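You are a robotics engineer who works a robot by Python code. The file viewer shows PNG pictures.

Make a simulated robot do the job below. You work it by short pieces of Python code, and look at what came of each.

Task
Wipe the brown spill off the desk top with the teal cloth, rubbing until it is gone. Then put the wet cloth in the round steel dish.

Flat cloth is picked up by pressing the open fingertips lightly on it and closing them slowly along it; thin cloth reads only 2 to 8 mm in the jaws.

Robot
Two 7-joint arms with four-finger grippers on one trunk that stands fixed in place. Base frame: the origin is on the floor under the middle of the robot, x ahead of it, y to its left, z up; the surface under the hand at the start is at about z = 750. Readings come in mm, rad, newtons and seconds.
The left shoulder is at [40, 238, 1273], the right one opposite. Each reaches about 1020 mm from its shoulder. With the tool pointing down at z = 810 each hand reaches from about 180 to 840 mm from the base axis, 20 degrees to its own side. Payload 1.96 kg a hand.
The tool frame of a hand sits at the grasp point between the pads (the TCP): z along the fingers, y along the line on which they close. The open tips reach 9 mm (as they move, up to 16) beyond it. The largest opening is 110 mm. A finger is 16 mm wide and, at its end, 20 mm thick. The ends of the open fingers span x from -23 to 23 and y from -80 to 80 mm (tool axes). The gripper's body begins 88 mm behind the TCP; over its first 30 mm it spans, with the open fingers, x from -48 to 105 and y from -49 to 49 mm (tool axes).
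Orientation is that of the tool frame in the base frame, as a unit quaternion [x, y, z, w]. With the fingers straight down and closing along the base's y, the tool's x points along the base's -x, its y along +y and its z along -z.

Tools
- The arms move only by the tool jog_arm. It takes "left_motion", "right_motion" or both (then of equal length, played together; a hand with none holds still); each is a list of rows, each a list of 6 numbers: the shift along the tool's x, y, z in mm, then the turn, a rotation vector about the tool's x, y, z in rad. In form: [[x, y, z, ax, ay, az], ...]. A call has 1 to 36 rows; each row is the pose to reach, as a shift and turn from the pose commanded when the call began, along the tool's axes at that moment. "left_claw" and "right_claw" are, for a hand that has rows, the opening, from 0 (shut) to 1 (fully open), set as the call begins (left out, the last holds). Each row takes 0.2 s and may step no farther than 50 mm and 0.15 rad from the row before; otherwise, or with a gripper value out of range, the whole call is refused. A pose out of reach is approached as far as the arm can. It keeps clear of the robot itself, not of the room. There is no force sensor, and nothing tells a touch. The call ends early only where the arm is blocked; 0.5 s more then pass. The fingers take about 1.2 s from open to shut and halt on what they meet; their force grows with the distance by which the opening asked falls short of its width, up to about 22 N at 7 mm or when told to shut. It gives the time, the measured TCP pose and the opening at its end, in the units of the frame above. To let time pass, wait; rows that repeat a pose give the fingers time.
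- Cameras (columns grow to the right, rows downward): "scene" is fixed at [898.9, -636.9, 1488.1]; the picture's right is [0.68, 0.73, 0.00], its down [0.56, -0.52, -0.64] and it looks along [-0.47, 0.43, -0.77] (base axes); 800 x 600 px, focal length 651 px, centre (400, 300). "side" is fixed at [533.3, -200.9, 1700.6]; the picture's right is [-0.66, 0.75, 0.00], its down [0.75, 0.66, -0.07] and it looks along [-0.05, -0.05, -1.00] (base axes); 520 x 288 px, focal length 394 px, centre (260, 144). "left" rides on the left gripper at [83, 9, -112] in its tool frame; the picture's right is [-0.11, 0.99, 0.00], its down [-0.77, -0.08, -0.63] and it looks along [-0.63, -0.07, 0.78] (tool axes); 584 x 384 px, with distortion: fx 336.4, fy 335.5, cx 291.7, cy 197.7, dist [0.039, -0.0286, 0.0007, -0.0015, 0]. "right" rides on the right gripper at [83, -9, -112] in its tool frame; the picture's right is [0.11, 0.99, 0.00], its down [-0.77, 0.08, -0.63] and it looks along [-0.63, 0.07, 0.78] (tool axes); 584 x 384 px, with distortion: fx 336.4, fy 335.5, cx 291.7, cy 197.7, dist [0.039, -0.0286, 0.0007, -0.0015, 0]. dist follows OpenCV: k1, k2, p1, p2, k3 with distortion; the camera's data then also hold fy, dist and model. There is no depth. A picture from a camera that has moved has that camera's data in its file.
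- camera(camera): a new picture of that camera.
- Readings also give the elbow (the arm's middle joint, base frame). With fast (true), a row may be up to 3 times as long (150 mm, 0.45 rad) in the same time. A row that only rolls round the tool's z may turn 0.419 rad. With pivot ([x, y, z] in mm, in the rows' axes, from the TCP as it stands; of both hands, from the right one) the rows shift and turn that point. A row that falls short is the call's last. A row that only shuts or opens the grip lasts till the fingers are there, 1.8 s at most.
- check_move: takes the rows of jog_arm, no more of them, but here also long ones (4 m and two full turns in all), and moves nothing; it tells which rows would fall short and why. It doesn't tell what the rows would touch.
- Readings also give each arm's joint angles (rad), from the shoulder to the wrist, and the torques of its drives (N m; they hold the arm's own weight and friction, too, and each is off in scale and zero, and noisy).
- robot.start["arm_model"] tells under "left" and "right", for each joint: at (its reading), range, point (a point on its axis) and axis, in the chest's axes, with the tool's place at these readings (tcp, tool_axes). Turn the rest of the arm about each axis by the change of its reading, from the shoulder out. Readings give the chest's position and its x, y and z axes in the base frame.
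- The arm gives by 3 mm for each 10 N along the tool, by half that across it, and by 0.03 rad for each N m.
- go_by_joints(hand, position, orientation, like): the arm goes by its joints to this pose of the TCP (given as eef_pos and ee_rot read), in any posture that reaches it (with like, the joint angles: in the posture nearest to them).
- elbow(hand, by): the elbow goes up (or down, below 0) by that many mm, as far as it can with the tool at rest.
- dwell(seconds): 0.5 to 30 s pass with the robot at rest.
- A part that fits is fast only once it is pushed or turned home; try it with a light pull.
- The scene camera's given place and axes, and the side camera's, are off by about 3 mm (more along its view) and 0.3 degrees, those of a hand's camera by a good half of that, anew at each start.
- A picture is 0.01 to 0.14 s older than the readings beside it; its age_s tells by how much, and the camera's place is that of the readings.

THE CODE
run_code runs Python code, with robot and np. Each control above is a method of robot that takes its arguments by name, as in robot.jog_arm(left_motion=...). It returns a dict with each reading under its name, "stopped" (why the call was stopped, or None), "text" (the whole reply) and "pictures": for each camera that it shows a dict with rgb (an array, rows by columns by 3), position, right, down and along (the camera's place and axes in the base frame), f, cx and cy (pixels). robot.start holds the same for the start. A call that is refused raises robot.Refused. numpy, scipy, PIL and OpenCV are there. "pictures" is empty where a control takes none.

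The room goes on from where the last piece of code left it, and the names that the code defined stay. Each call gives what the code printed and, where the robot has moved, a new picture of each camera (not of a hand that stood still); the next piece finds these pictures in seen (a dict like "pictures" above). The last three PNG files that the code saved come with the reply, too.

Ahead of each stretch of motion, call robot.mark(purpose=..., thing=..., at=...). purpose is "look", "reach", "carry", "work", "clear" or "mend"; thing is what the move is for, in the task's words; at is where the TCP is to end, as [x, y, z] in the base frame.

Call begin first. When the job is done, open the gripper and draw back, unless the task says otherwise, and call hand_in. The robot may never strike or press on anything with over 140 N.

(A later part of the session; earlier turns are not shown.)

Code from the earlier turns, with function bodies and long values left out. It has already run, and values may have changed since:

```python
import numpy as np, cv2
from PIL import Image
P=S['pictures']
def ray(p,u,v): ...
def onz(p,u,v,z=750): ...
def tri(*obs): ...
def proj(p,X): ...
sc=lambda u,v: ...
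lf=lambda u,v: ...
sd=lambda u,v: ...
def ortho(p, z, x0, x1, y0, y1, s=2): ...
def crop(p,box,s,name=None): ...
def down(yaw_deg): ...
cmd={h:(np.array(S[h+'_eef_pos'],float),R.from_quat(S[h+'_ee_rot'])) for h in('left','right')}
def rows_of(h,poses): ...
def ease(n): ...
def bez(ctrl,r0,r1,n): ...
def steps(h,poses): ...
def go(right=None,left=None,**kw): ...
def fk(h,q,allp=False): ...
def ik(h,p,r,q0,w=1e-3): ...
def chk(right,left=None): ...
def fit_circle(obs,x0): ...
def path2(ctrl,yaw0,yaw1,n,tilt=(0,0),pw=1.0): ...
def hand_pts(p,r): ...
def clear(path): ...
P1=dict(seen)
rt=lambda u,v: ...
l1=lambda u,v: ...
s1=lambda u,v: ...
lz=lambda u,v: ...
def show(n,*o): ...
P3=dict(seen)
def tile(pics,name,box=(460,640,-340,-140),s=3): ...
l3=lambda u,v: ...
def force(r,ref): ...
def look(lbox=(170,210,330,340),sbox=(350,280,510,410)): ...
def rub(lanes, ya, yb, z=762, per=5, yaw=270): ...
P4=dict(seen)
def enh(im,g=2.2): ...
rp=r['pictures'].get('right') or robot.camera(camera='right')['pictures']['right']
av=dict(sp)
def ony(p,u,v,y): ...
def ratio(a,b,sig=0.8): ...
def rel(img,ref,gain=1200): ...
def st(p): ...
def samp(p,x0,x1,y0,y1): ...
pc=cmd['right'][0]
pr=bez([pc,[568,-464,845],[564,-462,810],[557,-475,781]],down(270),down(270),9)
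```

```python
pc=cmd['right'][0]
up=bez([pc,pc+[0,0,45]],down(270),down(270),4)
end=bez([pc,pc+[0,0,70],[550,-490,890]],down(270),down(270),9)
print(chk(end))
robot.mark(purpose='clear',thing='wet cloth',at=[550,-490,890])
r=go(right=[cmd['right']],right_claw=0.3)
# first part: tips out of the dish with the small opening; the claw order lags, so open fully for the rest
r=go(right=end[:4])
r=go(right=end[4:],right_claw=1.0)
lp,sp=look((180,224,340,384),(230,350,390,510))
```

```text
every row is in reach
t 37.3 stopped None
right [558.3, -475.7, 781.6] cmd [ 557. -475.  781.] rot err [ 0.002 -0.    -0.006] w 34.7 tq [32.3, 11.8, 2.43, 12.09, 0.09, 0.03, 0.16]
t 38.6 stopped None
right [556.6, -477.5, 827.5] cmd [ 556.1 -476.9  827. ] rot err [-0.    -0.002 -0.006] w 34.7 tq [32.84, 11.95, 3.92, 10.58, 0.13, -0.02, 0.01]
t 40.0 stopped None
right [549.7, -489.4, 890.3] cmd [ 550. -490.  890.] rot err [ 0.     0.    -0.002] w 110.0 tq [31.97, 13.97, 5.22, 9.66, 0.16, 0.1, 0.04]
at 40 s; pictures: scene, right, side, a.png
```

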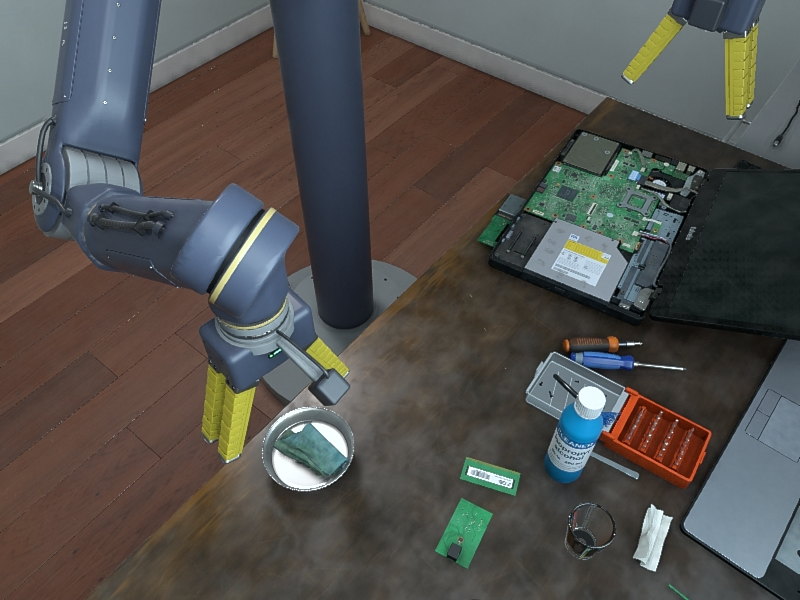

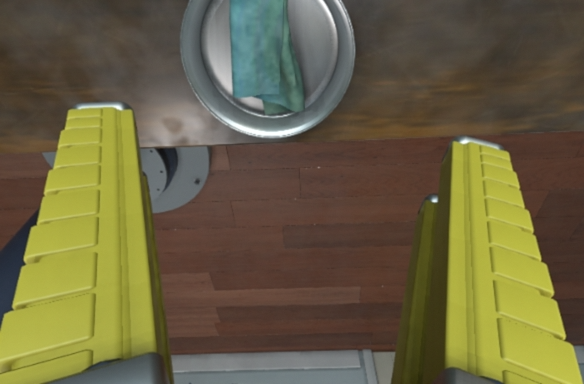

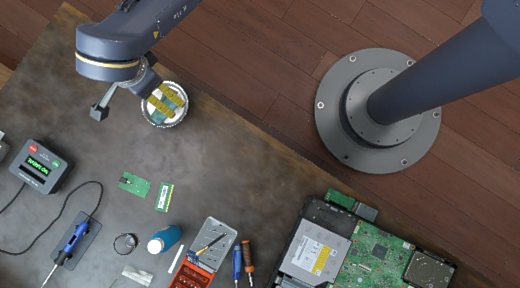

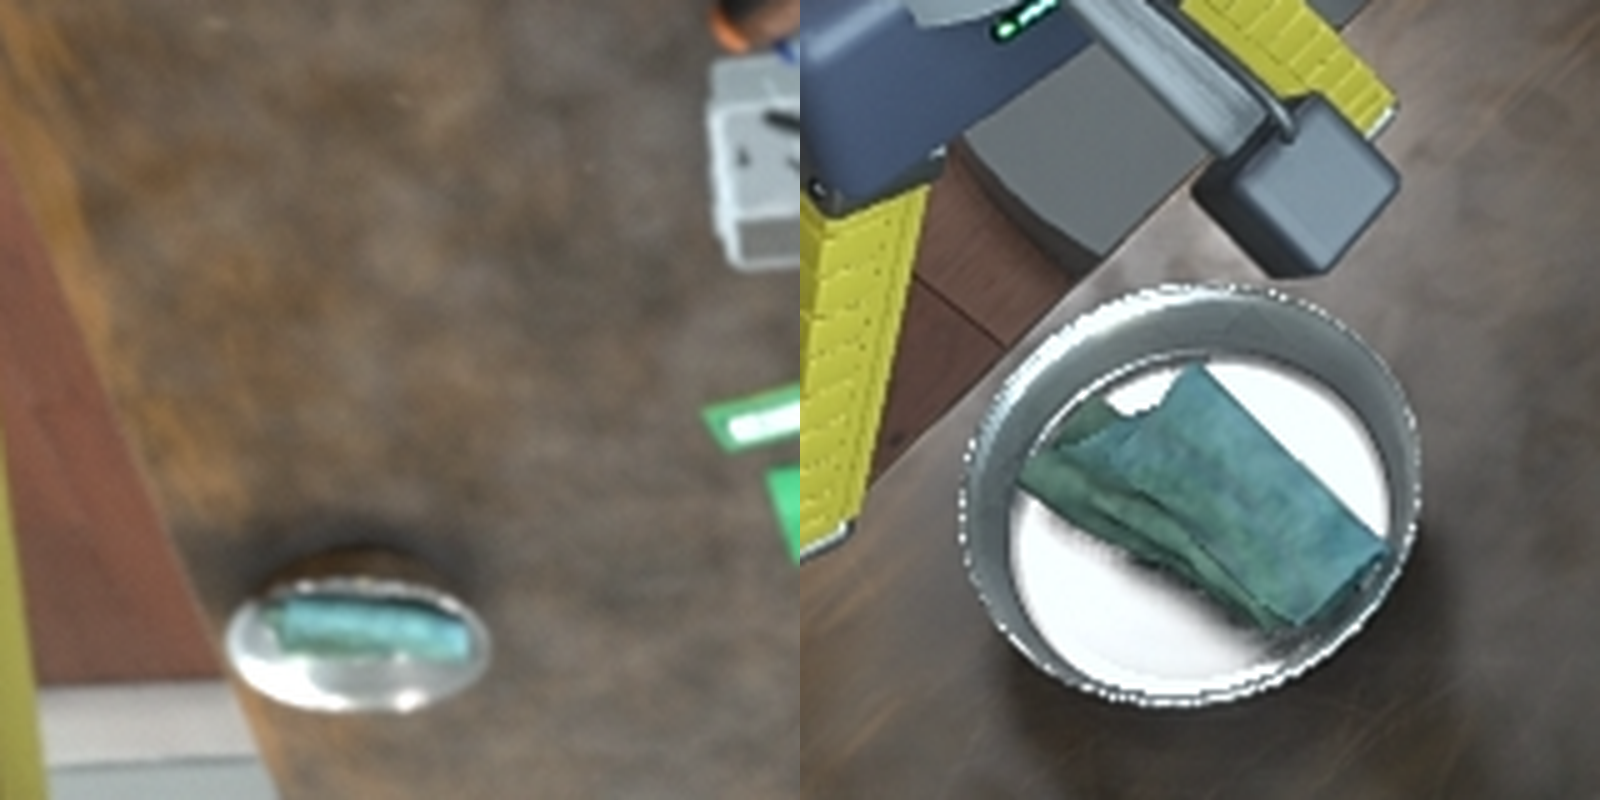

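```python
fin=robot.camera(camera='scene')['pictures']['scene']
a=np.array(crop(P['scene'],(250,240,740,590),2)); b=np.array(crop(fin,(250,240,740,590),2))
Image.fromarray(enh(np.hstack([a,b]),1.4)).save('a.png')
print('faint edge now',np.log(samp(fin,587,592,-198,-187)/samp(fin,597,602,-198,-187)).round(3))
```

```text
faint edge now [ 0.006 -0.011 -0.052]
at 40 s; pictures: a.png
```

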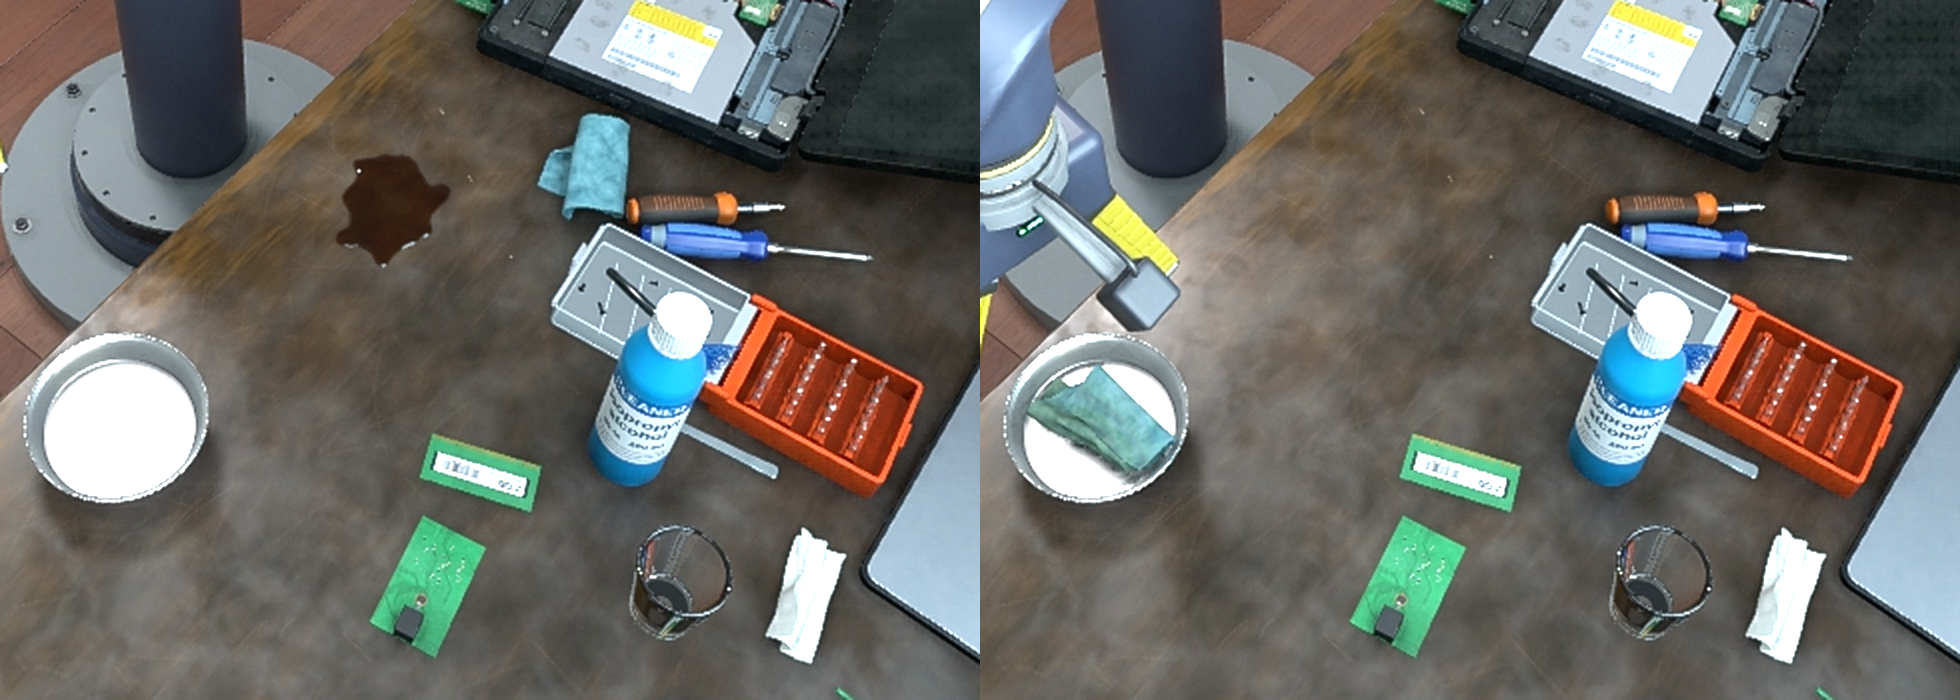

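Request:
hand_in()

```text
Handed in.
```

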